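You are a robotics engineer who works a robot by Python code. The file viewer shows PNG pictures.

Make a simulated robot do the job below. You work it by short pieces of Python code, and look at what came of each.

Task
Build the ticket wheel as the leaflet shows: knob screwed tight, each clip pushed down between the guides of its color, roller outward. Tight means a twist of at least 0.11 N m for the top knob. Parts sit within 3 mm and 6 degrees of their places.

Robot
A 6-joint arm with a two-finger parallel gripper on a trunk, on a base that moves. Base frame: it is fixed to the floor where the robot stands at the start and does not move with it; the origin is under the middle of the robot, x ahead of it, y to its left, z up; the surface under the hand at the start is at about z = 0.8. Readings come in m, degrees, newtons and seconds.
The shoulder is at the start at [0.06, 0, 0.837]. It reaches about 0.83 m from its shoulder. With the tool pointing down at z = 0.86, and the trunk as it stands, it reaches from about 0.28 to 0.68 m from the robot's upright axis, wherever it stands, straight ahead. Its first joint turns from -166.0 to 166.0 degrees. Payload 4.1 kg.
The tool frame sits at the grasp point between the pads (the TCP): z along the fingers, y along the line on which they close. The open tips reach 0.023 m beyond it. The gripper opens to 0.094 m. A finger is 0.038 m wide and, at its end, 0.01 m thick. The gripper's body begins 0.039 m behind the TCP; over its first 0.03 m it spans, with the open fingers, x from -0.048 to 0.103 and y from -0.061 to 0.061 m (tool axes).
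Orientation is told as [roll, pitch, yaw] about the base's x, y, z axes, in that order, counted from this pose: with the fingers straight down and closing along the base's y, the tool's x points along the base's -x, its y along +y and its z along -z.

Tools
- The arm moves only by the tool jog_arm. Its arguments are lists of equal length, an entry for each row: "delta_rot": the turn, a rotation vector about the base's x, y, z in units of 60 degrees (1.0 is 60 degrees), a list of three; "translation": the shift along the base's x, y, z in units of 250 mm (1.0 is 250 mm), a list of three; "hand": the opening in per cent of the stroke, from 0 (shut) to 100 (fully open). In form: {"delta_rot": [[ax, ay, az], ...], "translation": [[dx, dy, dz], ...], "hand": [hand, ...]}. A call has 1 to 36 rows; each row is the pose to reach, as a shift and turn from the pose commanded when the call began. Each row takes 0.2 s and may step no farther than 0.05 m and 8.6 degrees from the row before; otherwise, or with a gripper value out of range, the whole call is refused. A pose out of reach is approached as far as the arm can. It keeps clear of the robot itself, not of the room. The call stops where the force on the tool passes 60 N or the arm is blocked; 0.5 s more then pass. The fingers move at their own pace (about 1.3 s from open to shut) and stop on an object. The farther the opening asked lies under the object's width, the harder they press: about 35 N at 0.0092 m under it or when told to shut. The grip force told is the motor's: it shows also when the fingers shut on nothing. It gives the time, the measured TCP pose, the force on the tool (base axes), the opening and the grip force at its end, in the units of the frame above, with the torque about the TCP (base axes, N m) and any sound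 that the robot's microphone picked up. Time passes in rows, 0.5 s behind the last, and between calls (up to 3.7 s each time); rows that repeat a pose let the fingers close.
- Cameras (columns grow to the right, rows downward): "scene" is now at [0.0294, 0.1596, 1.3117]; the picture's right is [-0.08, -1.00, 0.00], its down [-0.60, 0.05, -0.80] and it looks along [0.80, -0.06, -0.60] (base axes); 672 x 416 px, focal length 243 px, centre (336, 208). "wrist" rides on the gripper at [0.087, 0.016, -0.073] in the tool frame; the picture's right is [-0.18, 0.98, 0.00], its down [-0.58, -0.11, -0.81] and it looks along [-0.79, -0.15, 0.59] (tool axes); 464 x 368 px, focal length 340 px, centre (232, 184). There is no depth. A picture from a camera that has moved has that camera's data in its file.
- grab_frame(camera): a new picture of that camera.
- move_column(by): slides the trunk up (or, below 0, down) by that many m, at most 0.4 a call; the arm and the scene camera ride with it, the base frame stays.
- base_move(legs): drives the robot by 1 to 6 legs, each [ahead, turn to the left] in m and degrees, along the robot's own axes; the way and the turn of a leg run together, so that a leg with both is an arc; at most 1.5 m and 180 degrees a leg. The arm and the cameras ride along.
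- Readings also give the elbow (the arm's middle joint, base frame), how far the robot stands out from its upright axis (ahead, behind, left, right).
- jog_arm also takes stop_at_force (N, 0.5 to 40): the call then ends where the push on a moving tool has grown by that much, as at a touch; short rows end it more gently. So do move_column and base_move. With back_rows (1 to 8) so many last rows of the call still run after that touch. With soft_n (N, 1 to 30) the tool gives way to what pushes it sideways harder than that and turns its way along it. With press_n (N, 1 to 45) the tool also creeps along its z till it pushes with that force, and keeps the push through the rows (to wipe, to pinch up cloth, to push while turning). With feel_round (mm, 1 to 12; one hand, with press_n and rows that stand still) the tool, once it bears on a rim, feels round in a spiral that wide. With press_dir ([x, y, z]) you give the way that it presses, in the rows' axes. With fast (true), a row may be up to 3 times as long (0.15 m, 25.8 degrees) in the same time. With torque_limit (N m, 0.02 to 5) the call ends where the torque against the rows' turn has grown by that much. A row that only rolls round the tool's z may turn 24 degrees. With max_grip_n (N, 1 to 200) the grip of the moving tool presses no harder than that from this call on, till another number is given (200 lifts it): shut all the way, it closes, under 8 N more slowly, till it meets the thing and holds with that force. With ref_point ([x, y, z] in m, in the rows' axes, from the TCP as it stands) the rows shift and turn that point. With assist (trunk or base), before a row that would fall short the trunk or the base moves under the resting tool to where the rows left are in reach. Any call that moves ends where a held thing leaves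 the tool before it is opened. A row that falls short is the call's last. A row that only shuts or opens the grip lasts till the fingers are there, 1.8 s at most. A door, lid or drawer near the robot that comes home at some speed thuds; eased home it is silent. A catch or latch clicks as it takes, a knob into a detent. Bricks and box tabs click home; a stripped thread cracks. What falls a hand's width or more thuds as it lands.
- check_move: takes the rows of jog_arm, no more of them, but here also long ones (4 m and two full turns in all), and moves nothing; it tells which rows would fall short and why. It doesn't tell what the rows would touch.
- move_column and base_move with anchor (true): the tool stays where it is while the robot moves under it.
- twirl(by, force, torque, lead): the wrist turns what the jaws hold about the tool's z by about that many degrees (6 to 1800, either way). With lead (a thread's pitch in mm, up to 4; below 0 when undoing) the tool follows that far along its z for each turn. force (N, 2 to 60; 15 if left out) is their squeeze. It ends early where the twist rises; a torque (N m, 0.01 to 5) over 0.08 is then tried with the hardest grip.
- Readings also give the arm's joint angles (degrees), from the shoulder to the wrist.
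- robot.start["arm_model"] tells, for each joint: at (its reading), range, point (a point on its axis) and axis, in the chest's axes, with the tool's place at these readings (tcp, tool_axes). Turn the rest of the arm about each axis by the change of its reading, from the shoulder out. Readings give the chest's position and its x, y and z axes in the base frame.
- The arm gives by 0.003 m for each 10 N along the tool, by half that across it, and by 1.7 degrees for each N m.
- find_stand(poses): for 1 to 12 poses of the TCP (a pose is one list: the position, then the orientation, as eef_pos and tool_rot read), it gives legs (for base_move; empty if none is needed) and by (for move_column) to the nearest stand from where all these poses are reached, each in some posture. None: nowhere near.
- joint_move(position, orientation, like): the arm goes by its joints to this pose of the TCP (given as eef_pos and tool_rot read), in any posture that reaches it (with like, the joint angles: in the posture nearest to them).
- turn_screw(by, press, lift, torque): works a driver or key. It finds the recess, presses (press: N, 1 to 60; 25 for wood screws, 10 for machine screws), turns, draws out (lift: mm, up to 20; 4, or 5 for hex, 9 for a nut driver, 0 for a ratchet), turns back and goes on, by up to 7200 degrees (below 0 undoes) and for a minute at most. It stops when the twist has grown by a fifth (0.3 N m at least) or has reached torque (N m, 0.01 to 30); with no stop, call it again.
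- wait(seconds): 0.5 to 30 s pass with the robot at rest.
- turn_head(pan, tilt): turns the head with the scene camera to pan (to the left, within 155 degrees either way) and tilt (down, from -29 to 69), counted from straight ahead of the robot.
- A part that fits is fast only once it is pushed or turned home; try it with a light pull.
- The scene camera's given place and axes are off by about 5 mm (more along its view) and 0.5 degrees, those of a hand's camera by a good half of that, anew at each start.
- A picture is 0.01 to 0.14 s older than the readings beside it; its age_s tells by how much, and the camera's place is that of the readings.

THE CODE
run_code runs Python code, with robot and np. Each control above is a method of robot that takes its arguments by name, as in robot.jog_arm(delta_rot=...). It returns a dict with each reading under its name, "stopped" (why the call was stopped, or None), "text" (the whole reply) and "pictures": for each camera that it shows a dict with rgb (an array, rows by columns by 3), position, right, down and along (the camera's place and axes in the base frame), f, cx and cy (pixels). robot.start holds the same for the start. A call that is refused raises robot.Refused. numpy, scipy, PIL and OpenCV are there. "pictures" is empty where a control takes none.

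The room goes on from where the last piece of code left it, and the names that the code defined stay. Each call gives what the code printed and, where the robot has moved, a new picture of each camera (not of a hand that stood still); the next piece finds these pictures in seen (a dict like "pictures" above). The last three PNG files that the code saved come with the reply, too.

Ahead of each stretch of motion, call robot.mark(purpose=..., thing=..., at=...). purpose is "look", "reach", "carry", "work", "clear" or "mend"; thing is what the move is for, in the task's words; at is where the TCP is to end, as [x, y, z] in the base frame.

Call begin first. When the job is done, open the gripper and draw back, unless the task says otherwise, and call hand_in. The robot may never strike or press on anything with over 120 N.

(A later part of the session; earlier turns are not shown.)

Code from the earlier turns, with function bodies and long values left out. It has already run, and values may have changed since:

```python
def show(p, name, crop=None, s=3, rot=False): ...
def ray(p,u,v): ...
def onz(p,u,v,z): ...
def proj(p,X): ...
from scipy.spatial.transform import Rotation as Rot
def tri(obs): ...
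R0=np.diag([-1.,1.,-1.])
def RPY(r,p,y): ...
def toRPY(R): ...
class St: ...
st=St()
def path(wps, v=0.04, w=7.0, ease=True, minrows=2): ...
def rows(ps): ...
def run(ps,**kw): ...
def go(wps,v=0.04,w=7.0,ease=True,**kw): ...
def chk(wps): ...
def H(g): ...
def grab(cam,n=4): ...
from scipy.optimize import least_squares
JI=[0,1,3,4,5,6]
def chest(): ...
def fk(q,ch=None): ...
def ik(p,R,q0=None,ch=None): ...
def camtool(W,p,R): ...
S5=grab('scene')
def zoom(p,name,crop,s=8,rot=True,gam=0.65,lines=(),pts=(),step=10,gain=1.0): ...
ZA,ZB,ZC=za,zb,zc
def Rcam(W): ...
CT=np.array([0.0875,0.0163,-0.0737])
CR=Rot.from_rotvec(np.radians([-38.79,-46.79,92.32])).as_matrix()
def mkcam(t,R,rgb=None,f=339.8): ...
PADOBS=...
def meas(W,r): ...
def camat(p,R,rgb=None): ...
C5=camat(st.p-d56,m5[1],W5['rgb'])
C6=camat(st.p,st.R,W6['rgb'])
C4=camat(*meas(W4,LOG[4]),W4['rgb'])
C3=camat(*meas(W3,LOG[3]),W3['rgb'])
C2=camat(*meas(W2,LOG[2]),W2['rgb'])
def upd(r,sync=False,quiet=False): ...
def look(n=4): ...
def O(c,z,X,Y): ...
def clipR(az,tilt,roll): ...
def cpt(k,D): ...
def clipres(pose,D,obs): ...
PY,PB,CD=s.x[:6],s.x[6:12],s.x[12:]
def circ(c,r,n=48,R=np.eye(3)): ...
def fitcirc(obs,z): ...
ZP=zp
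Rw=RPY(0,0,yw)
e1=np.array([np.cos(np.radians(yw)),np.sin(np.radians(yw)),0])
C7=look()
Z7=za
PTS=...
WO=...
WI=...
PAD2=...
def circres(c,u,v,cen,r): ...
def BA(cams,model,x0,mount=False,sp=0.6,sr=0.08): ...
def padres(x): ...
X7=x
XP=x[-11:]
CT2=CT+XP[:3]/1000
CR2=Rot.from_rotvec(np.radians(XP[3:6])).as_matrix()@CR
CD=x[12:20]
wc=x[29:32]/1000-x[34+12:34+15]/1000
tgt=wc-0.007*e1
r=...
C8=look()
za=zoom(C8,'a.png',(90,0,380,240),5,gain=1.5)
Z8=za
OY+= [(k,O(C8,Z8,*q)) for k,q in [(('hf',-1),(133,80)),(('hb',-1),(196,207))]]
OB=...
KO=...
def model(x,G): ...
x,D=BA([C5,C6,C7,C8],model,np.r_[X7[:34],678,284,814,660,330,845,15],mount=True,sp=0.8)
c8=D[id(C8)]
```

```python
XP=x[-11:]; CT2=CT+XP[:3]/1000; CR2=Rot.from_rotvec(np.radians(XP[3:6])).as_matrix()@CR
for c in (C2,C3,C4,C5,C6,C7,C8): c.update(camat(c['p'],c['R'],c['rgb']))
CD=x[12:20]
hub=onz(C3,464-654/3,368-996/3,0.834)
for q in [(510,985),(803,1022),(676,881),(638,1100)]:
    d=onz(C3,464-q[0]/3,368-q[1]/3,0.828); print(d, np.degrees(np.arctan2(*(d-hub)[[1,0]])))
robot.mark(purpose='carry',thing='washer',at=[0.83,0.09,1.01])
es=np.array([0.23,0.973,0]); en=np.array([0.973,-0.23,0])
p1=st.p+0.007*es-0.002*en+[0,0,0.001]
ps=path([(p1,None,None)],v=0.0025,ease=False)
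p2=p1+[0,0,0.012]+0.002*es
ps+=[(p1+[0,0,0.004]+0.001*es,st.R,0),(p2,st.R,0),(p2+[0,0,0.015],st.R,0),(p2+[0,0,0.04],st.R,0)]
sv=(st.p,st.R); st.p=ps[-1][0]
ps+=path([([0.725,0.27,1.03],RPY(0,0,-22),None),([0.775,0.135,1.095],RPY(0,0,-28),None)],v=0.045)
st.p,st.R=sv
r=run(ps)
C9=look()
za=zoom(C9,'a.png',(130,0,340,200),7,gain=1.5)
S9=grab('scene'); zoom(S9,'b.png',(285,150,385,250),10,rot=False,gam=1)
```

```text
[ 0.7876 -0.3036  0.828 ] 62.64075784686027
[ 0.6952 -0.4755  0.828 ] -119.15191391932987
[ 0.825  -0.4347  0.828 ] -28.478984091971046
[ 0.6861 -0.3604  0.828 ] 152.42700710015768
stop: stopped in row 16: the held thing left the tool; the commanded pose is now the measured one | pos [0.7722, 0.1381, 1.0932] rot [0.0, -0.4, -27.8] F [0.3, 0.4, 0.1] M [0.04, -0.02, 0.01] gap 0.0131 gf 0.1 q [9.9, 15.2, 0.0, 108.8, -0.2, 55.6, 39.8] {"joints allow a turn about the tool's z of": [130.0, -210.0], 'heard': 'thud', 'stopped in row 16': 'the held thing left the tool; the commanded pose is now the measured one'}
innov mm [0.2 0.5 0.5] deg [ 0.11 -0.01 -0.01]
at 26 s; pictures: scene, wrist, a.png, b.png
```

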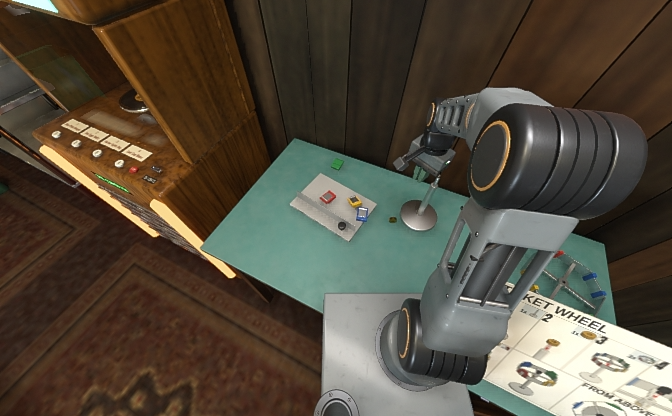

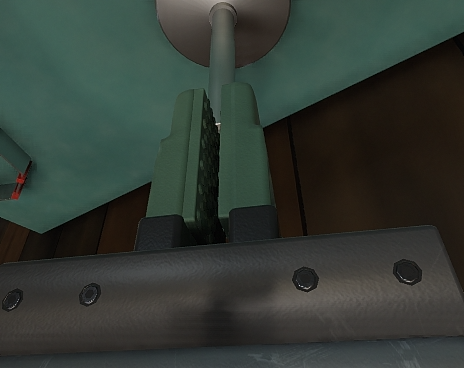

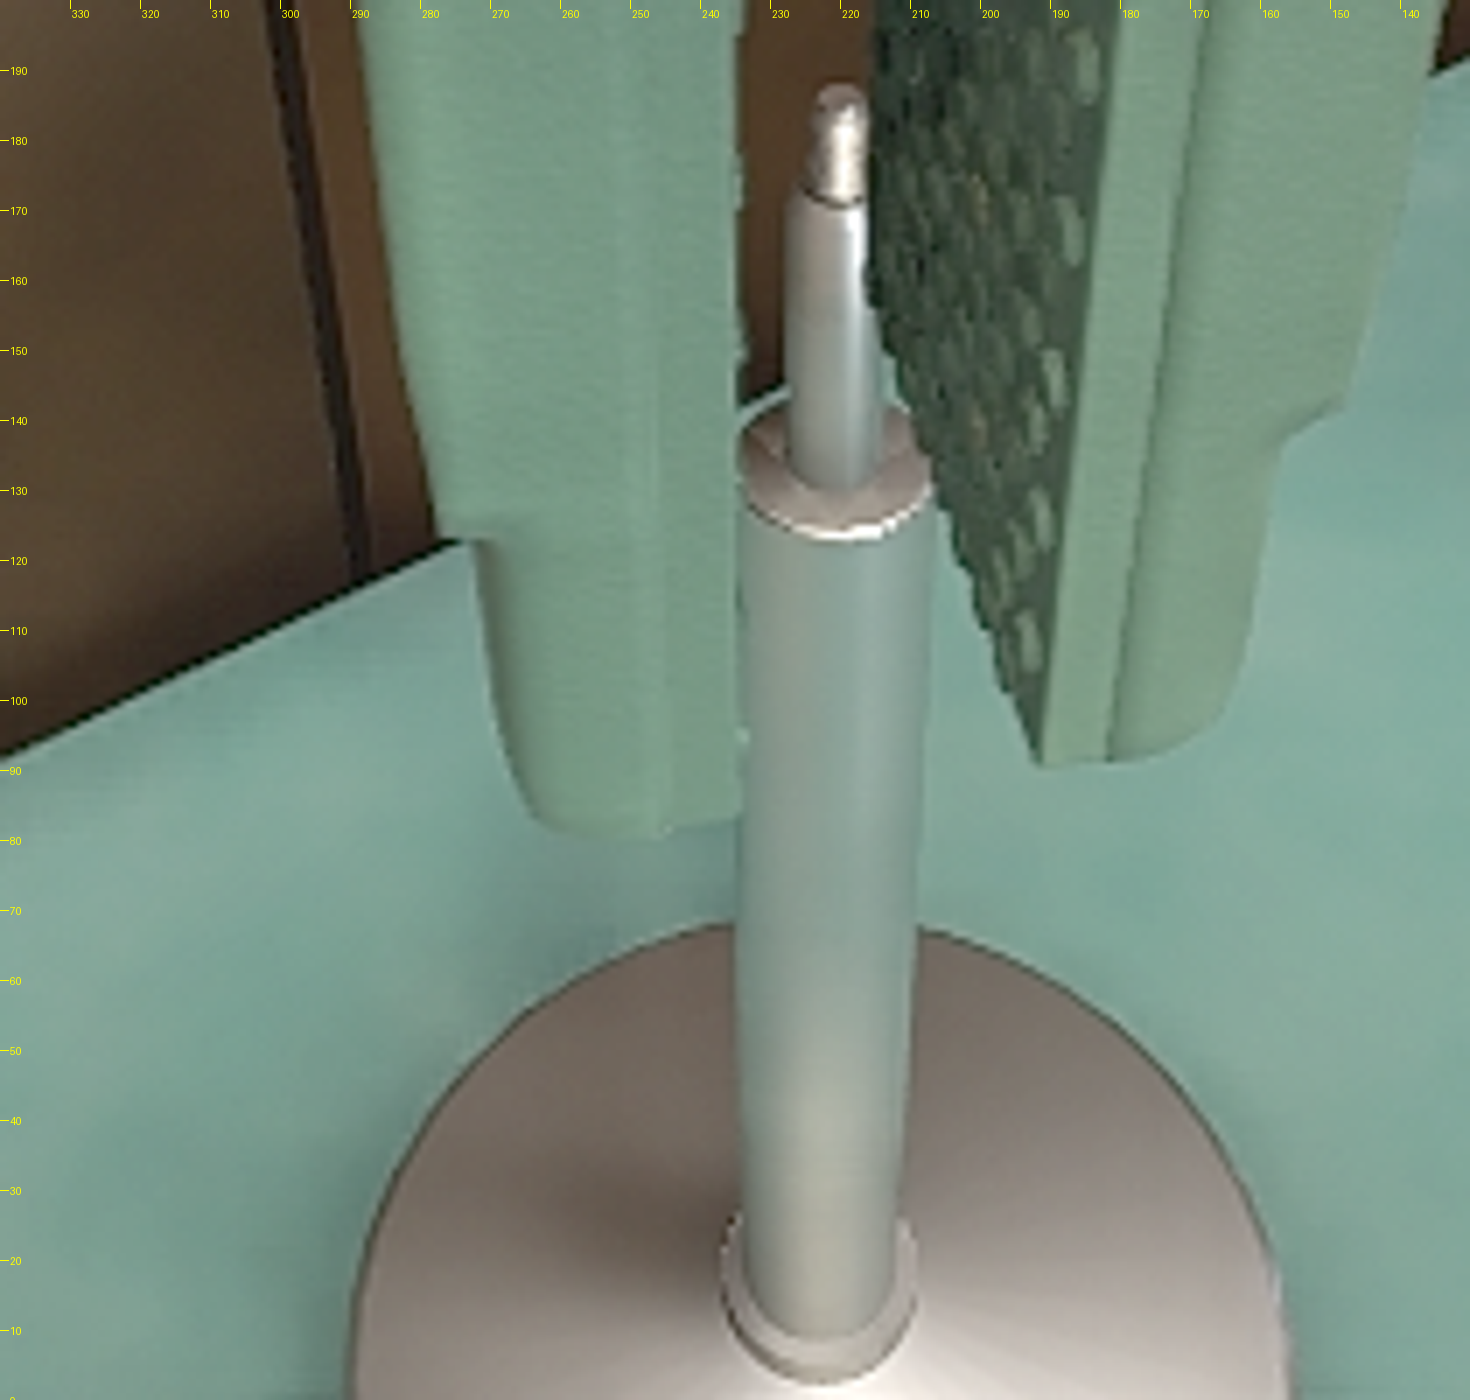

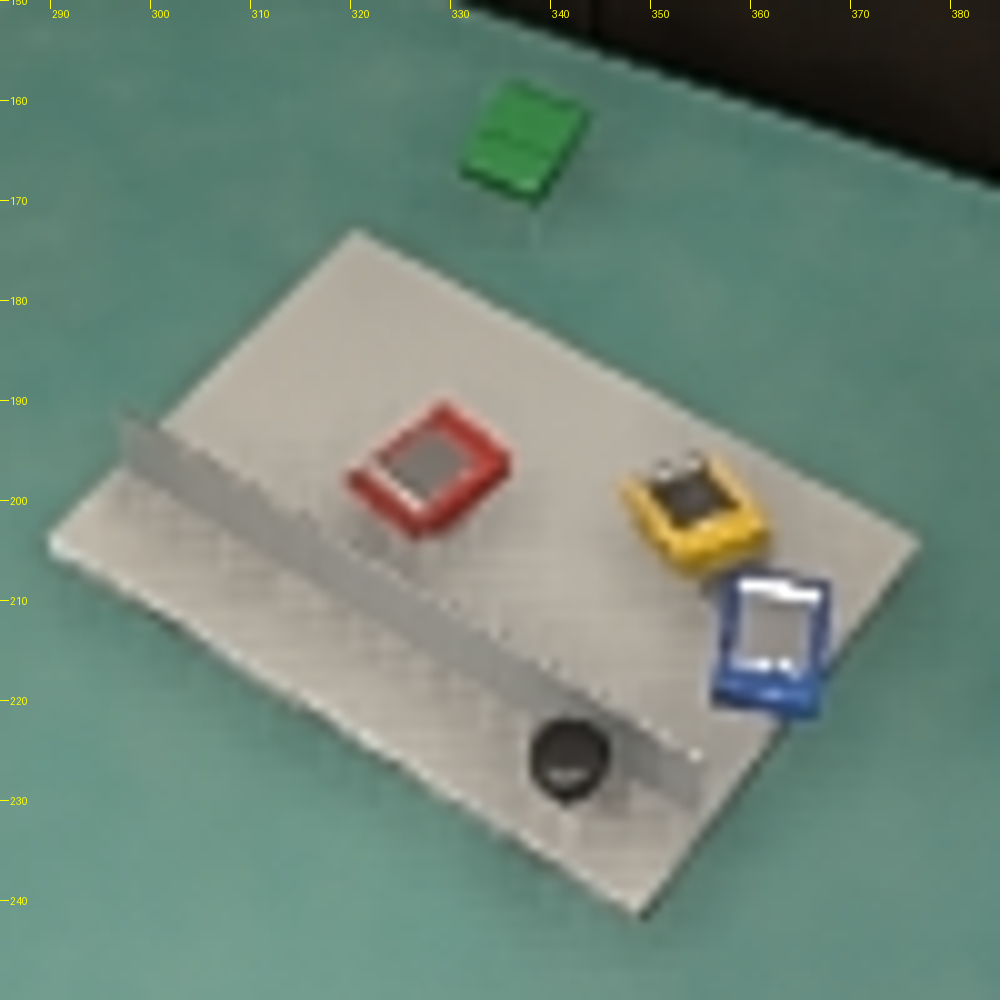

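```python
Z9=za
print([round(q[2],1) for q in ps]); print(r['text'])
zs=zoom(S9,'a.png',(365,190,445,240),16,rot=False,gam=0.8)
a=S9['rgb'][210:230,382:401].astype(float); m=np.clip((a[...,1].mean()*0+np.median(a[...,2])-a[...,2])/np.median(a[...,2])-0.25,0,1)
vv,uu=np.mgrid[210:230,382:401]+0.5; uv=((uu*m).sum()/m.sum(),(vv*m).sum()/m.sum()); print(uv,onz(S9,*uv,0.806))
print('ref: old washer in scene',onz(S5,230+619/5,100+604/5,0.821),'board corner',onz(S9,285+92.2,150+54.2,0.814))
# pin model: x,y, z shoulder, r post, r pin, z pin top, r stud, z tip, base r, base z
def edgeres(c,u,v,xy,r):
    d=ray(c,u,v); h=d[:2]/np.linalg.norm(d[:2]); w=xy-c['position'][:2]; t=w@h; off=abs(h[0]*w[1]-h[1]*w[0])
    return (off-r)*c['f']/(t/np.linalg.norm(d[:2])*(d@c['along']))
SH=[O(C5,ZP,*q) for q in [(433,303),(578,303),(505,343),(462,332),(550,334),(460,262),(555,264)]]+[O(C9,Z9,*q) for q in [(838,536),(775,519),(900,522),(934,478),(765,420),(905,418)]]
PINE=[O(C5,ZP,*q) for q in [(486,150),(556,150),(477,280),(540,280)]]+[O(C9,Z9,*q) for q in [(786,220),(786,330),(791,450),(882,450),(883,400)]]
TIP=[O(C5,ZP,529,64),O(C9,Z9,839,99)]
BASE=[O(C5,ZP,*q) for q in [(80,940),(140,760),(260,668),(380,646),(560,672),(700,775),(790,940)]]+[O(C9,Z9,*q) for q in [(348,1370),(400,1165),(540,995),(720,922),(930,928),(1120,1020),(1250,1200)]]
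def pinmodel(x,G):
    x=x/1000
    return np.r_[[circres(G(c),u,v,x[:3],x[3]) for c,u,v in SH],[edgeres(G(c),u,v,x[:2],x[4]) for c,u,v in PINE],np.ravel([proj(G(c),[x[0],x[1],x[5]])-[u,v] for c,u,v in TIP]),[0.6*circres(G(c),u,v,np.array([x[0],x[1],x[7]]),x[6]) for c,u,v in BASE]]
xp,D=BA([C5,C9],pinmodel,[835,85,985,11,5,1035,68,810],sp=0.8)
```

```text
[np.float64(0.0), np.float64(0.0), np.float64(0.0), 0, 0, 0, 0, np.float64(0.0), np.float64(0.0), np.float64(0.0), np.float64(0.0), np.float64(0.0), np.float64(0.0), np.float64(0.0), np.float64(0.0), np.float64(0.0)]
time_s: 25.3
eef_pos: [0.7722, 0.1381, 1.0932]
tool_rot: [0.0, -0.4, -27.8]
ft_force: [0.3, 0.4, 0.1]
moment: [0.04, -0.02, 0.01]
finger_gap: 0.0131
grip_force: 0.1
joint angles: [9.9, 15.2, 0.0, 108.8, -0.2, 55.6, 39.8]
elbow: [0.4805, 0.0753, 1.4323]
joints allow a turn about the tool's z of: [130.0, -210.0]
trunk travel left (down, up): [-0.567, 0.023]
robot x, y, heading: [0.3114, 0.0298, 21.9]
stands out: [0.525, 0.255, 0.277, 0.268]
chest position: [0.31, 0.0301, 1.1377]
chest axes: [[0.9282, 0.372, 0.0], [-0.372, 0.9282, 0.0], [-0.0001, 0.0, 1.0]]
head pan, tilt: [0.1, 55.9]
heard: thud
stopped in row 16: the held thing left the tool; the commanded pose is now the measured one
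(np.float64(393.16785037878793), np.float64(219.87571022727272)) [0.7776 0.1683 0.806 ]
ref: old washer in scene [0.7106 0.3011 0.821 ] board corner [0.8184 0.2435 0.814 ]
x [ 836.26   82.48  990.93   10.27    4.87 1037.52   68.24  819.17] 
sd [2.25 1.4  2.59 0.18 0.15 2.04 1.03 4.75] 
cam corr
 [[ 0.07 -0.58 -0.02 -0.05  0.01 -0.02]
 [-0.07  0.58  0.02  0.01 -0.01  0.01]] 
rms 0.63 max 2.0
at 26 s; pictures: a.png
```

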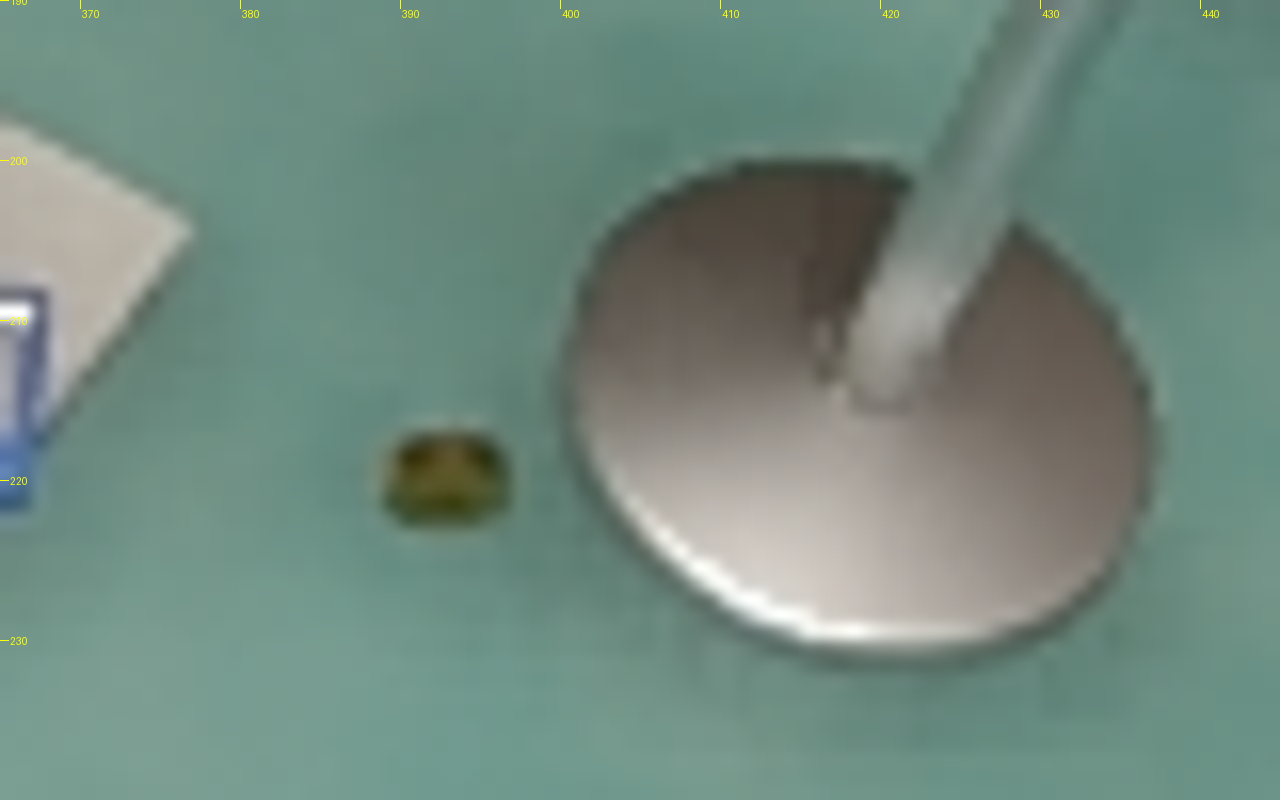

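```python
tgt=[0.752,0.168,0.905]
robot.mark(purpose='mend',thing='washer',at=[0.784,0.169,0.826])
r=go([([0.75,0.16,1.04],RPY(0,0,-18),H(0.05)),(tgt,RPY(0,0,5),H(0.05))],v=0.04)
C10=look()
za=zoom(C10,'a.png',(150,0,330,140),8,gain=1.5)
```

```text
stop: None | pos [0.7522, 0.1687, 0.9055] rot [0.3, -0.1, 4.9] F [1.1, -0.7, -0.3] M [0.01, 0.03, 0.03] gap 0.0501 gf 0.0 q [5.3, 37.0, 0.0, 115.4, 0.4, 27.4, 11.3] {"joints allow a turn about the tool's z of": [160.0, -180.0]}
innov mm [0.6 1.  0.3] deg [ 0.26 -0.12 -0.02]
at 28 s; pictures: scene, wrist, a.png
```

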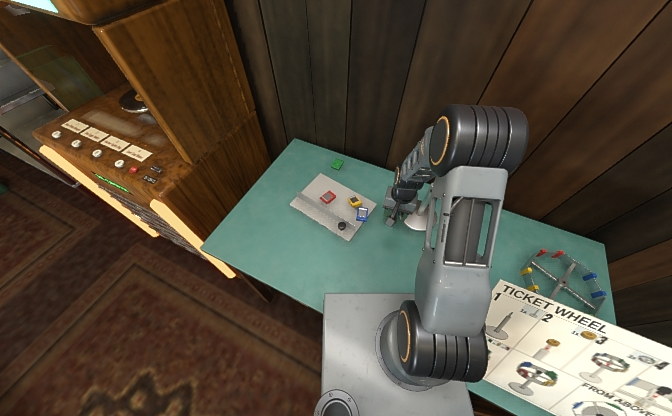

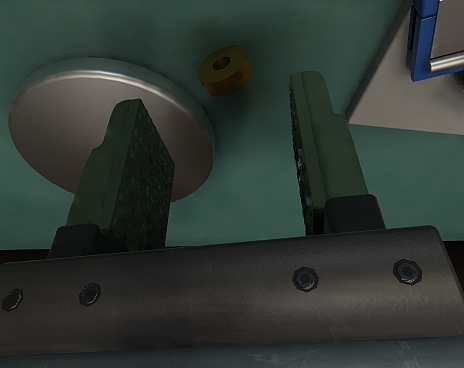

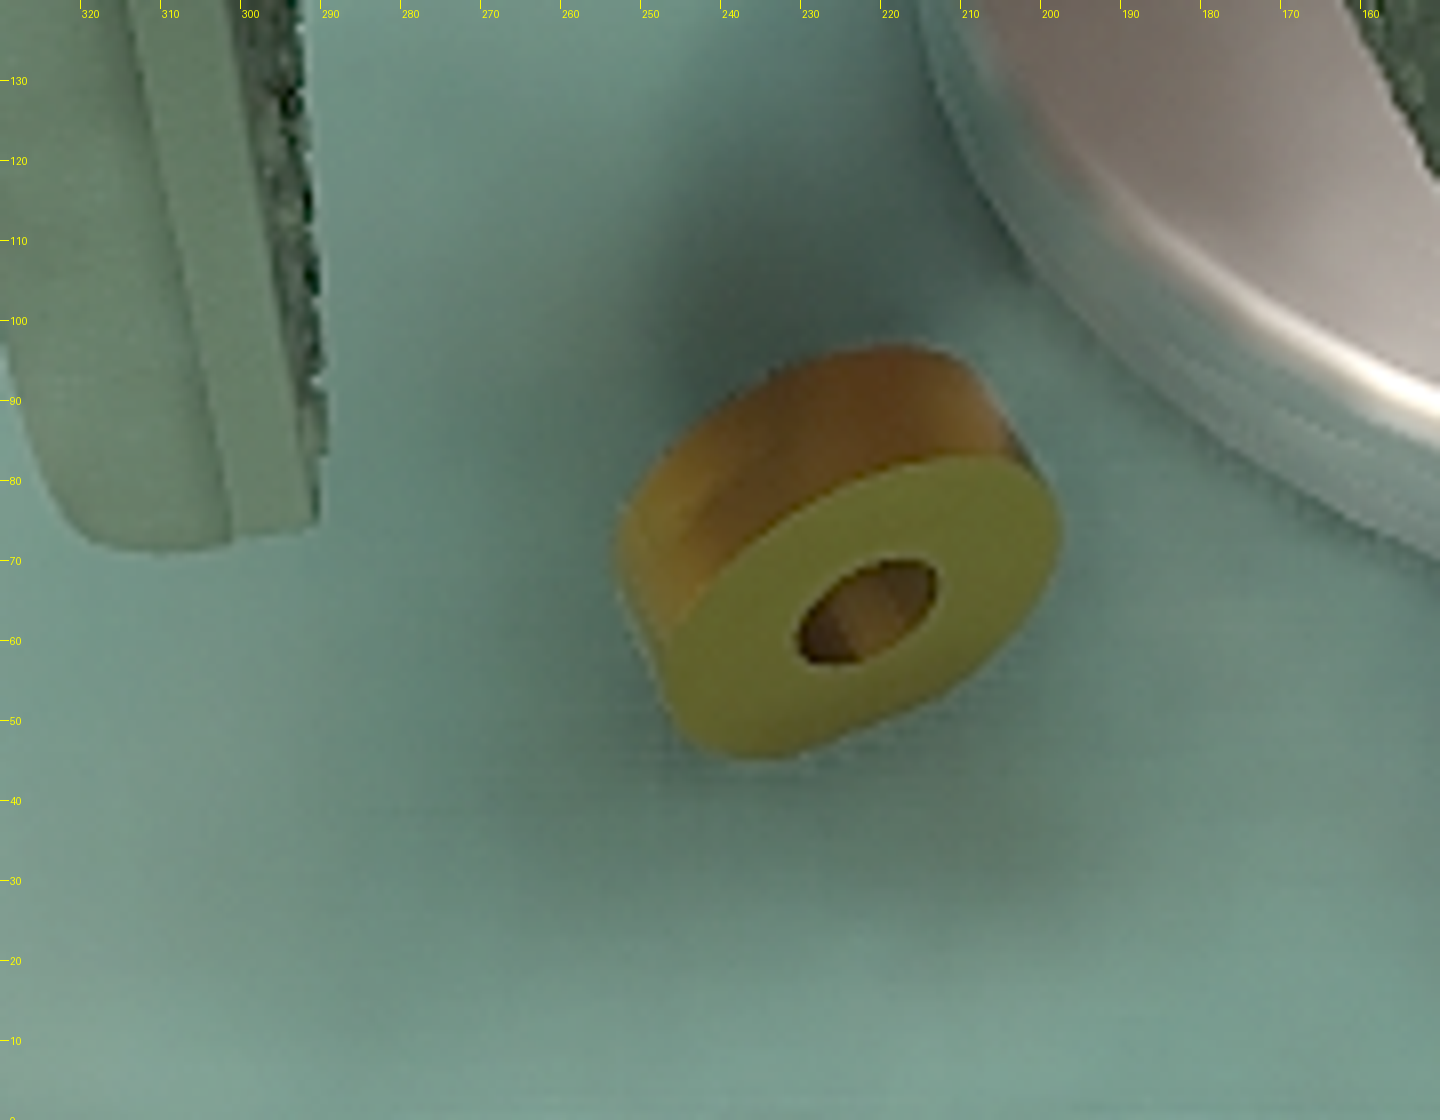

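```python
Z10=za
def circ3res(c,u,v,cen,n,r):
    n=n/np.linalg.norm(n); a=np.cross(n,[0.3,0.2,1.1]); a/=np.linalg.norm(a); b=np.cross(n,a)
    q=proj(c,circ(cen,r,181,np.array([a,b,n]).T)); A,B=q[:-1],q[1:]; w=np.array([u,v])-A; e=B-A
    t=np.clip((w*e).sum(1)/(e*e).sum(1),0,1); dd=np.linalg.norm(w-t[:,None]*e,axis=1); i=dd.argmin()
    return dd[i]*np.sign(e[i,0]*w[i,1]-e[i,1]*w[i,0])
FO=[O(C10,Z10,*q) for q in [(662,680),(720,575),(830,490),(960,453),(1035,475),(1063,530),(1040,605),(970,678),(770,760),(690,738)]]
FI=[O(C10,Z10,*q) for q in [(796,638),(830,588),(900,558),(939,585),(905,637),(830,665)]]
FB=[O(C10,Z10,*q) for q in [(617,540),(660,460),(760,382),(890,343),(950,354)]]
BASE+=[O(C10,Z10,*q) for q in []]
def wres(x):
    n=np.array([np.cos(np.radians(x[3])),np.sin(np.radians(x[3])),0]); c=x[:3]/1000
    return np.r_[[circ3res(*o,c-n*x[4]/2000,n,0.01485) for o in FO],[circ3res(*o,c-n*x[4]/2000,n,x[5]/1000) for o in FI],[circ3res(*o,c+n*x[4]/2000,n,0.01485) for o in FB]]
s=least_squares(wres,np.r_[onz(*O(C10,Z10,840,555),0.816)*1000,20,9,5.3]); print(s.x,s.fun.std()); XW=s.x
print('stand foot at table',[ (z,[round(np.linalg.norm(onz(*O(C10,Z10,*q),z)[:2]-[0.8363,0.0825]),4) for q in [(925,60),(1020,250),(1230,450),(1430,560)]]) for z in (0.80,0.805)])
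def RT(az,tilt,spin=0): # tool pointing down, leaned by tilt toward azimuth az, then spun about its z
    return Rot.from_euler('ZY',[az,-tilt],degrees=True).as_matrix()@R0@Rot.from_euler('z',spin,degrees=True).as_matrix()
for t in (0,-15,-30):
    print(t,ik(XW[:3]/1000+[0,0,0.01],RT(XW[3],t)), ik(np.array([0.825,0.082,1.06]),RT(4,90+t),[10,0,0,130,0,-60,0]), ik(np.array([0.825,0.082,0.995]),RT(4,90+t),[10,0,0,130,0,-60,0]))
```

```text
[774.7323 165.9292 815.5983  17.1626   9.8952   5.2792] 0.1769250873184146
stand foot at table [(0.8, [np.float64(0.0682), np.float64(0.0674), np.float64(0.0673), np.float64(0.0675)]), (0.805, [np.float64(0.0692), np.float64(0.0698), np.float64(0.0708), np.float64(0.0712)])]
0 (array([  6.3199,  51.7098,   0.    , 106.7986,   0.0012,  21.4871,
        -1.6571]), np.float64(2.057747148128638e-11)) (array([ 18.3377,  31.099 ,   0.    , 139.4437,  -0.5132, -80.5475,
         0.0787]), np.float64(9.282086937300956e-12)) (array([ 18.3376,  45.2327,   0.    , 134.7692,  -0.5061, -90.0063,
        -0.0057]), np.float64(5.052369754614164e-13))
-15 (array([ 6.1591, 56.9314,  0.    , 95.298 , -0.5673, 42.7627, -1.028 ]), np.float64(1.694962402619403e-13)) (array([ 18.327 ,  21.7383,   0.    , 139.9743,  -0.5724, -56.7178,
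         0.1803]), np.float64(4.628301563461548e-13)) (array([ 18.3269,  35.6026,   0.    , 137.1918,  -0.5167, -67.799 ,
         0.0614]), np.float64(5.985912039749941e-13))
-30 (array([ 6.0351, 64.3991,  0.    , 82.1571, -0.7633, 63.4344, -0.8471]), np.float64(1.7811511762349913e-11)) (array([ 18.2984,  15.3163,   0.    , 136.7842,  -0.7602, -32.1063,
         0.405 ]), np.float64(7.455179617418351e-13)) (array([ 18.2983,  27.875 ,   0.    , 135.8688,  -0.5842, -43.7488,
         0.1831]), np.float64(1.1891915830663892e-13))
at 28 s; pictures: none, as the robot has not moved
```

```python
Rg=RT(XW[3],0); g=XW[:3]/1000+[0,0,0.012]
robot.mark(purpose='mend',thing='washer',at=g.tolist())
ps=path([(g+[0,0,0.038],Rg,H(0.046))],v=0.02)+[(g+[0,0,d],Rg,H(0.046)) for d in (0.026,0.015,0.006,0.0)]
r=run(ps)
r=run([(st.p,st.R,0)],max_grip_n=35)
C11=look()
za=zoom(C11,'a.png',(120,60,340,240),6,gain=1.5)
```

```text
stop: None | pos [0.7745, 0.1655, 0.8383] rot [-1.6, -0.6, 16.9] F [-6.7, -1.7, 30.6] M [-0.92, -0.69, -0.11] gap 0.0467 gf 0.1 q [5.9, 49.9, 0.0, 107.5, -4.1, 22.1, 2.9] {"joints allow a turn about the tool's z of": [170.0, -170.0]}
stop: None | pos [0.7768, 0.165, 0.8351] rot [-0.4, -0.7, 17.3] F [2.2, -3.0, 20.4] M [-0.07, -0.13, -0.03] gap 0.0268 gf 34.4 q [6.5, 50.3, 0.0, 107.2, -1.2, 21.9, -0.8] {'mean force': [-1.41, -6.57, 24.77], "joints allow a turn about the tool's z of": [170.0, -170.0]}
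innov mm [ 1.1 -0.8  7.6] deg [-0.17 -0.78  0.16]
at 31 s; pictures: scene, wrist, a.png
```

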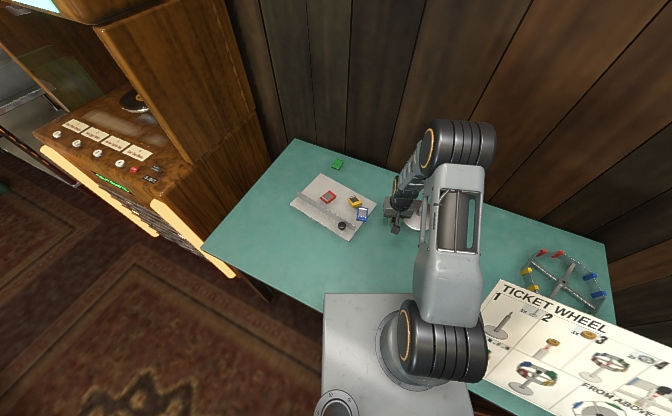

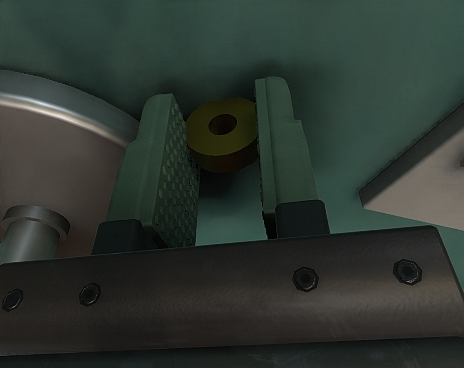

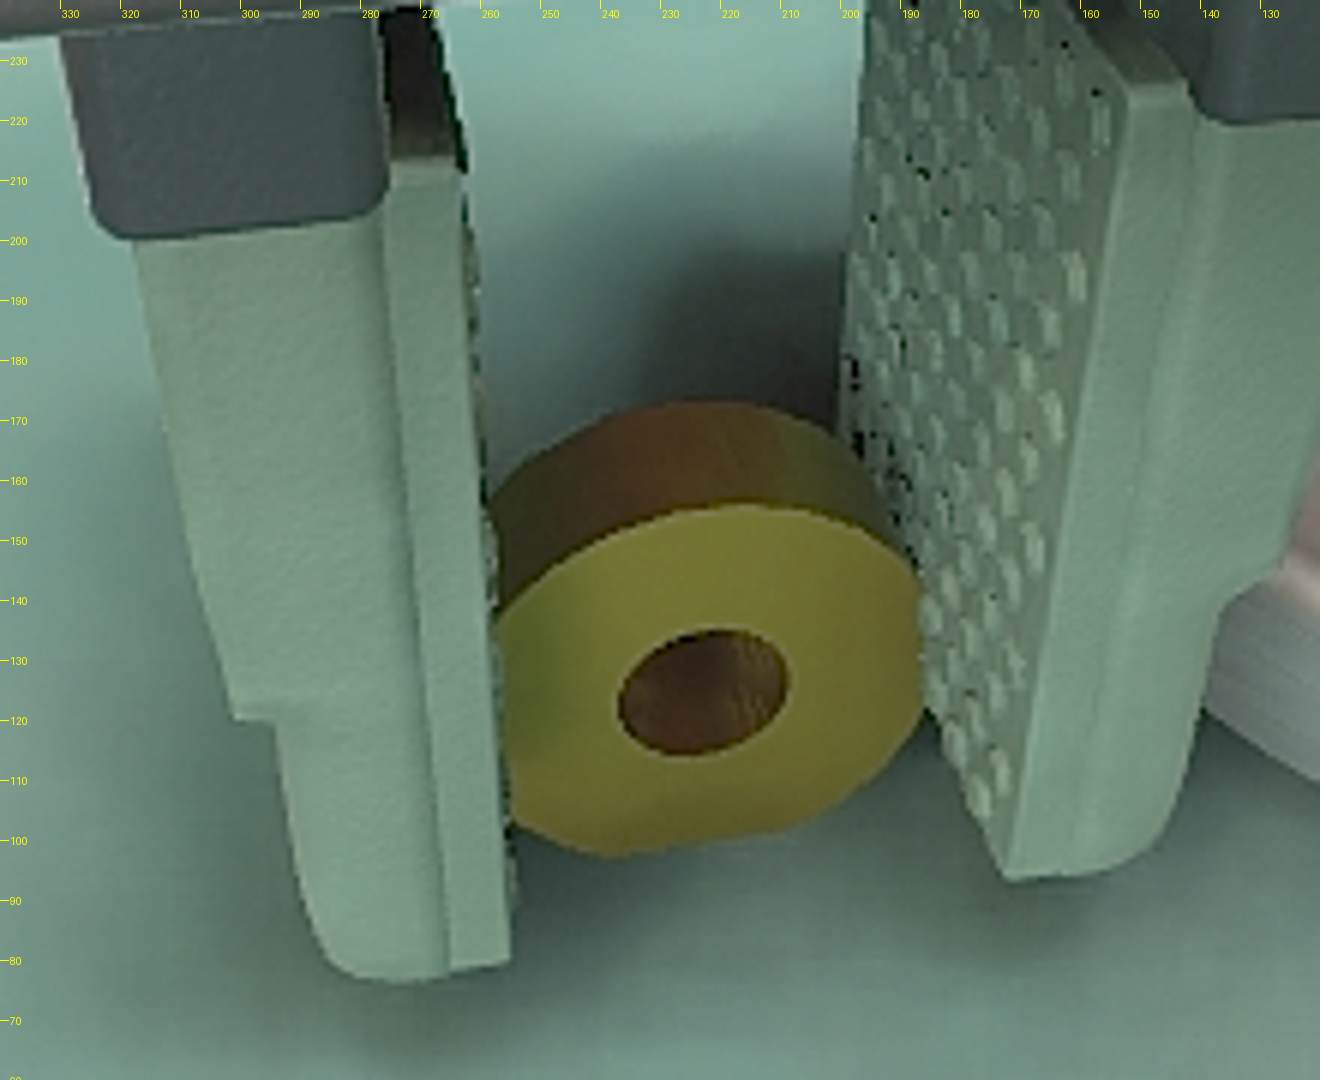

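```python
st.p=g.copy(); st.R=Rg.copy(); st.var=1.2
h=H(0.034)
r=run([(g+[0,0,0.006],Rg,0),(g+[0,0,0.007],Rg,h),(g+[0,0,0.007],Rg,h)])
r=run([(g+[0,0,0.003],Rg,h),(g,Rg,h)],stop_at_force=4)
if not r['stopped']: r=run([(st.p,st.R,0)])
C11=look()
za=zoom(C11,'a.png',(120,60,340,240),6,gain=1.5)
```

```text
stop: None | pos [0.7737, 0.165, 0.8335] rot [0.0, 0.0, 17.3] F [0.1, -0.1, 0.0] M [0.03, 0.02, -0.02] gap 0.034 gf 0.1 q [6.6, 50.3, 0.0, 107.2, -0.1, 22.5, -1.9] {"joints allow a turn about the tool's z of": [170.0, -170.0]}
stop: None | pos [0.7742, 0.165, 0.8275] rot [0.0, -0.1, 17.2] F [0.8, -0.5, 0.5] M [0.0, -0.03, 0.02] gap 0.034 gf 0.0 q [6.4, 51.3, 0.0, 106.9, -0.1, 21.7, -1.8] {"joints allow a turn about the tool's z of": [170.0, -170.0]}
stop: None | pos [0.7742, 0.1651, 0.8276] rot [0.0, -0.1, 17.3] F [0.4, 0.1, 0.8] M [0.02, 0.01, -0.01] gap 0.0268 gf 34.7 q [6.4, 51.3, 0.0, 106.9, -0.1, 21.7, -1.8] {'mean force': [-0.27, -0.22, -0.16], "joints allow a turn about the tool's z of": [170.0, -170.0]}
innov mm [-0.6 -0.2 -0.4] deg [ 0.07 -0.05  0.13]
at 34 s; pictures: scene, wrist, a.png
```

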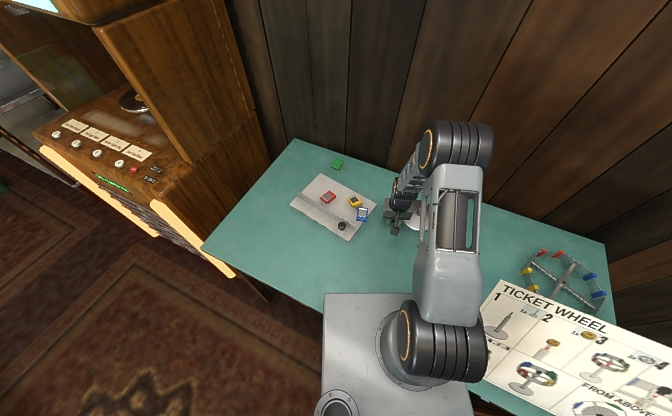

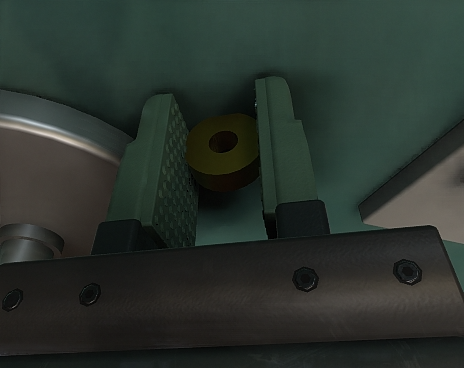

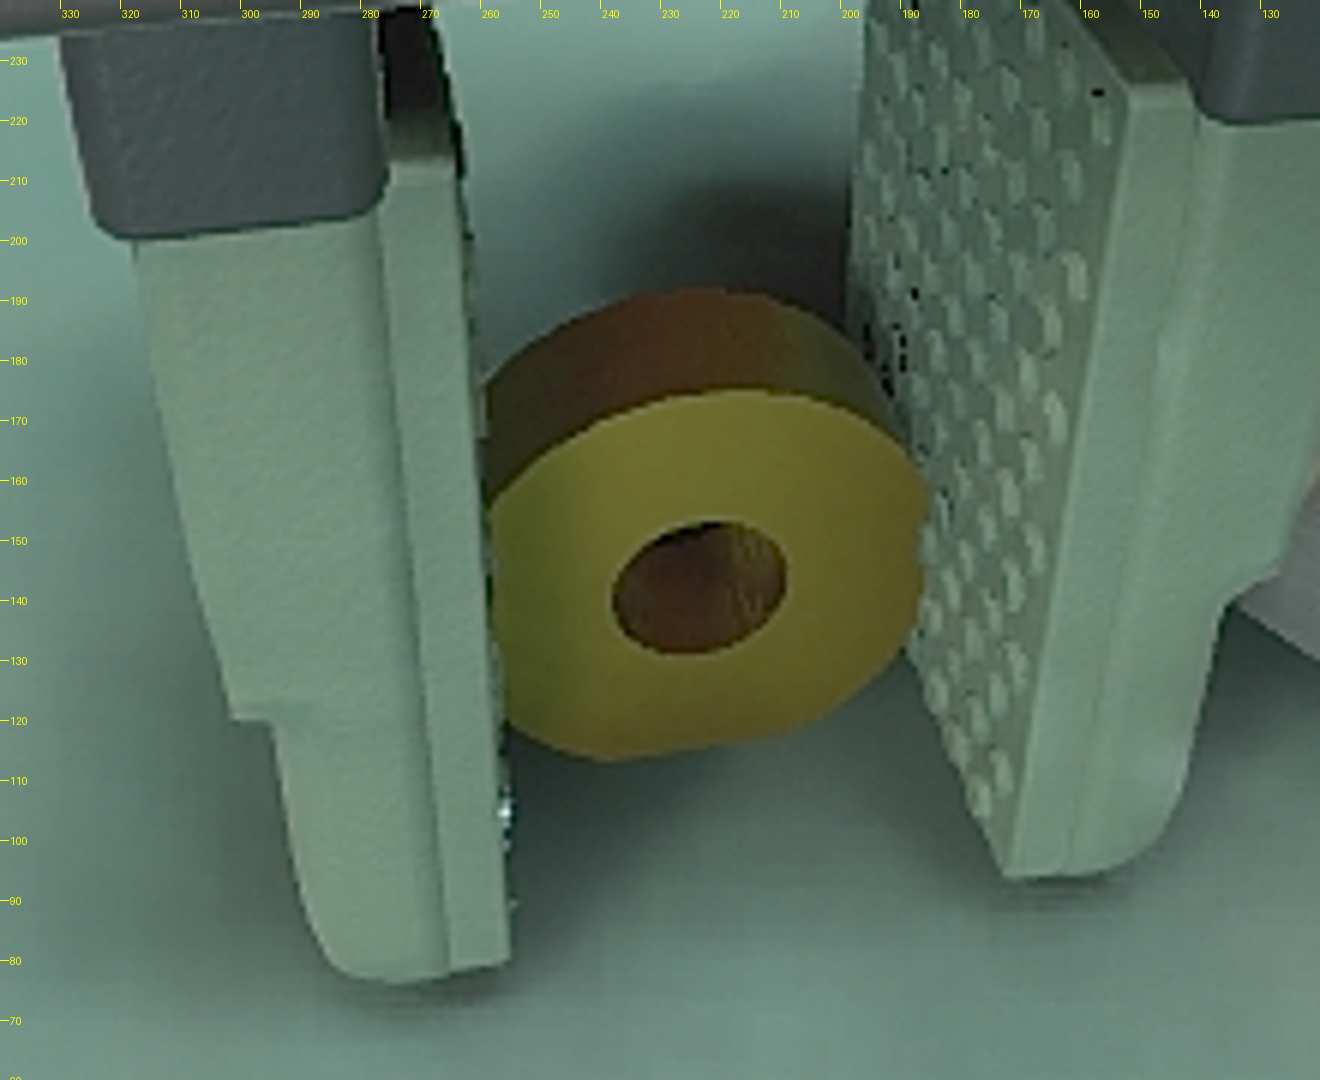

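```python
Z11=za
def toolcam(c): return mkcam(CT2,CR2,c['rgb'])
tc=toolcam(C11)
FO=[O(tc,Z11,*q) for q in [(500,495),(580,432),(680,396),(760,389),(860,413),(915,460),(895,665),(820,722),(560,752),(520,732)]]
FI=[O(tc,Z11,*q) for q in [(611,598),(645,543),(720,520),(775,545),(788,578),(755,633),(685,655),(630,638)]]
FB=[O(tc,Z11,*q) for q in [(500,368),(590,308),(700,287),(800,308),(870,360)]]
def wres(x):
    n=np.array([-1,x[3],x[4]]); n=n/np.linalg.norm(n); c=x[:3]/1000
    return np.r_[[circ3res(*o,c-n*x[5]/2000,n,x[7]/1000) for o in FO],[circ3res(*o,c-n*x[5]/2000,n,x[6]/1000) for o in FI],[circ3res(*o,c+n*x[5]/2000,n,x[7]/1000) for o in FB],(x[7]-15)*10]
s=least_squares(wres,[0,0,12,0,0,10,5.3,15]); print(s.x,s.fun.std()); WH=s.x
def boxpts(lo,hi,n=(3,3,3)):
    return np.stack(np.meshgrid(*[np.linspace(a,b,k) for a,b,k in zip(lo,hi,n)]),-1).reshape(-1,3)
def handpts(gap):
    D={}
    D['fingers']=np.vstack([np.vstack([boxpts((-.019,gap/2,.005),(.019,gap/2+.0105,.023),(9,3,5)),boxpts((-.019,gap/2,-.039),(.019,gap/2+.0145,.006),(9,3,8))])*[1,s_,1] for s_ in (1,-1)])
    D['body']=boxpts((-.048,-.063,-.107),(.048,.063,-.039),(7,9,5))
    D['cam']=np.vstack([CT+(CR@boxpts((-.021,-.021,-.028),(.021,.021,.002)).T).T,boxpts((.04,0,-.125),(.09,.02,-.09))])
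    return D
def sdbox(Pn,c,R,h):
    q=np.abs((Pn-c)@R)-h; return np.linalg.norm(np.maximum(q,0),axis=1)+np.minimum(q.max(1),0)
def sdcyl(Pn,xy,r,z0,z1):
    q=np.stack([np.linalg.norm(Pn[:,:2]-xy,axis=1)-r,np.abs(Pn[:,2]-(z0+z1)/2)-(z1-z0)/2],1); return np.linalg.norm(np.maximum(q,0),axis=1)+np.minimum(q.max(1),0)
def Rz(a): return Rot.from_euler('z',a,degrees=True).as_matrix()
PIN=np.array([0.8363,0.0825])
Rs=Rz(-13.3); SO=np.array([0.6787,0.284,0])
OBS={'table':lambda Q:Q[:,2]-0.802,'wall':lambda Q:1.02+0.069*Q[:,1]-Q[:,0],
 'post':lambda Q:np.minimum(sdcyl(Q,PIN,.0105,.8,.991),sdcyl(Q,PIN,.005,.8,1.038)),'foot':lambda Q:sdcyl(Q,PIN,.069,.8,.82),
 'board':lambda Q:sdbox(Q,SO+Rs@[0.055,0.135,0.808],Rs,np.array([.099,.14,.0065])),'strip':lambda Q:sdbox(Q,SO+Rs@[0,0.135,0.834],Rs,np.array([.0015,.135,.02])),
 'leaflet':lambda Q:sdbox(Q,np.array([0.468,-0.293,0.93]),Rz(-3)@Rot.from_euler('y',29,degrees=True).as_matrix(),np.array([.012,.225,.155]))}
def clear(p,R,gap,q=None,skip=(),ch=None):
    parts={k:(p+v@R.T,0) for k,v in handpts(gap).items()}
    if q is not None:
        _,_,J=fk(q,ch); parts['wrist']=(np.linspace(J[4],J[5],3),.045); parts['fore']=(np.linspace(J[3],J[4],8),.04); parts['elbow']=(np.linspace(J[2],J[3],3),.055); parts['upper']=(np.linspace(J[1],J[2],8),.05)
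    return sorted((round(float((f(Q).min()-rr)*1000),1),k,o) for k,(Q,rr) in parts.items() for o,f in OBS.items() if o not in skip)
def audit(ps,skip=(),q=None,every=1,ch=None):
    for i,(p,R,h) in enumerate(ps):
        q,e=ik(p,R,q,ch); gap=max(h/100*0.0943,st.last['finger_gap'] if h==0 else 0)
        if i%every==0 or i==len(ps)-1: print(i,p.round(3),q[JI].round(0),round(e,1),clear(p,R,gap,q,skip,ch)[:2])
    if len(ps)<=36 and ch is None: print(robot.check_move(**rows(ps))['text'])
    return q
def shoulder(): c,Rc=chest(); return c+Rc@[0.06,0,0]
def azof(p): d=np.array(p)[:2]-shoulder()[:2]; return np.degrees(np.arctan2(d[1],d[0]))
def hv(a): return np.array([np.cos(np.radians(a)),np.sin(np.radians(a)),0])
a0=azof(st.p); aP=azof(PIN); print(a0,aP)
pv=np.r_[PIN,1.062]-0.012*hv(aP)
ps=path([(st.p+[0,0,0.04],RT(a0,3),None),(st.p+[0,0,0.16]-0.01*hv(a0),RT(a0,48),None),([0.79,0.125,1.05],RT(azof([0.79,0.125]),78),None),(pv,RT(aP,90),None)],v=0.03,w=7)
audit(ps)
```

```text
[-2.6746  0.1772 12.646  -0.0033  0.0085 10.0093  5.3738 15.    ] 0.21302166566437913
15.451903318285265 3.645628934336246
0 [0.774 0.166 0.84 ] [  6.  49. 108.   0.  22.  -1.] 0.0 [(6.4, 'fingers', 'foot'), (15.0, 'fingers', 'table')]
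1 [0.774 0.166 0.865] [  6.  44. 111.   0.  22.  -0.] 0.0 [(23.6, 'fingers', 'foot'), (23.8, 'body', 'post')]
2 [0.773 0.165 0.884] [  6.  40. 117.   0.  15.  -0.] 0.0 [(23.3, 'body', 'post'), (42.7, 'fingers', 'foot')]
3 [0.772 0.165 0.902] [  6.  36. 122.   0.   7.  -0.] 0.0 [(23.6, 'body', 'post'), (58.2, 'fingers', 'foot')]
4 [0.77  0.165 0.92 ] [  6.  32. 127.  -0.  -1.   0.] 0.0 [(25.5, 'body', 'post'), (61.8, 'fingers', 'post')]
5 [0.769 0.164 0.938] [  6.  28. 131.  -0.  -9.   0.] 0.0 [(29.4, 'body', 'post'), (62.4, 'fingers', 'post')]
6 [0.767 0.164 0.956] [  6.  25. 135.  -0. -16.   0.] 0.0 [(39.5, 'body', 'post'), (63.1, 'fingers', 'post')]
7 [0.766 0.163 0.974] [  6.  23. 139.   0. -24.   0.] 0.0 [(45.6, 'body', 'post'), (64.0, 'fingers', 'post')]
8 [0.766 0.161 0.991] [  7.  21. 142.   0. -32.  -0.] 0.0 [(52.5, 'body', 'post'), (62.1, 'fingers', 'post')]
9 [0.772 0.153 1.004] [  8.  20. 143.   0. -40.  -0.] 0.0 [(53.8, 'fingers', 'post'), (58.1, 'body', 'post')]
10 [0.777 0.144 1.018] [  9.  21. 144.   0. -48.  -1.] 0.0 [(46.7, 'fingers', 'post'), (65.8, 'body', 'post')]
11 [0.783 0.136 1.032] [ 10.  21. 145.   0. -56.  -0.] 0.0 [(36.7, 'fingers', 'post'), (71.7, 'body', 'post')]
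12 [0.788 0.128 1.046] [ 12.  23. 145.   0. -64.  -0.] 0.0 [(28.6, 'fingers', 'post'), (74.5, 'body', 'post')]
13 [0.802 0.11  1.054] [ 14.  25. 144.  -0. -71.  -0.] 0.0 [(7.4, 'fingers', 'post'), (66.5, 'body', 'post')]
14 [0.817 0.092 1.059] [ 17.  29. 141.  -0. -77.  -0.] 0.0 [(1.3, 'fingers', 'post'), (54.3, 'body', 'post')]
15 [0.824 0.082 1.062] [ 18.  30. 139.   0. -80.  -0.] 0.0 [(9.9, 'fingers', 'post'), (46.0, 'body', 'post')]
every row is in reach
at 34 s; pictures: scene, wrist
```

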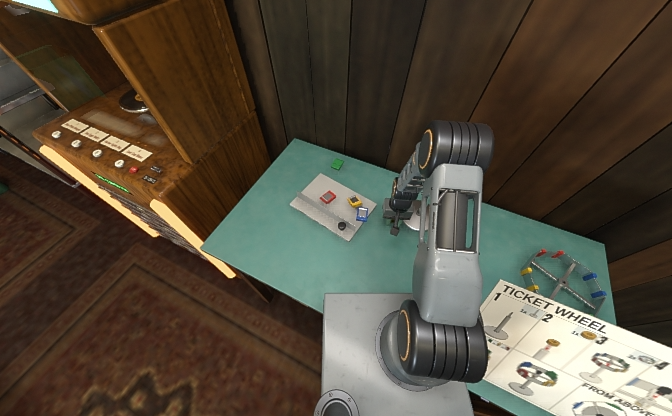

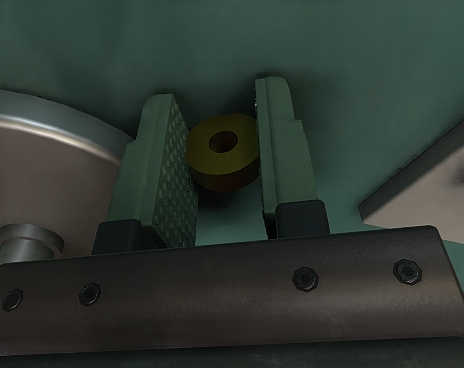

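```python
pv=np.r_[PIN,1.066]-0.0126*hv(aP)
ps=path([(st.p+[0,0,0.04],RT(a0,3),None),(st.p+[0,0,0.16]-0.005*hv(a0),RT(a0,48),None),([0.798,0.138,1.068],RT(azof([0.798,0.138]),78),None),(pv,RT(aP,90),None)],v=0.03,w=7)
robot.mark(purpose='carry',thing='washer',at=[pv[0],pv[1],0.993])
r=run(ps)
C12=look()
za=zoom(C12,'a.png',(140,0,320,200),7,gain=1.3,lines=[circ(np.r_[PIN,1.0375],.003),circ(np.r_[PIN,1.027],.005),circ(np.r_[PIN,.991],.0103)])
zb=zoom(C11,'b.png',(0,80,150,275),7,gain=1.5)
```

```text
stop: None | pos [0.8249, 0.0786, 1.0641] rot [34.2, -89.8, -30.6] F [-0.7, -0.3, -0.2] M [-0.01, 0.0, 0.0] gap 0.0268 gf 34.6 q [18.8, 29.8, 0.0, 139.9, -0.6, -79.5, 0.2] {"joints allow a turn about the tool's z of": [170.0, -170.0]}
innov mm [ 0.3 -2.8 -1.4] deg [ 0.06  0.14 -0.03]
at 37 s; pictures: scene, wrist, a.png, b.png
```

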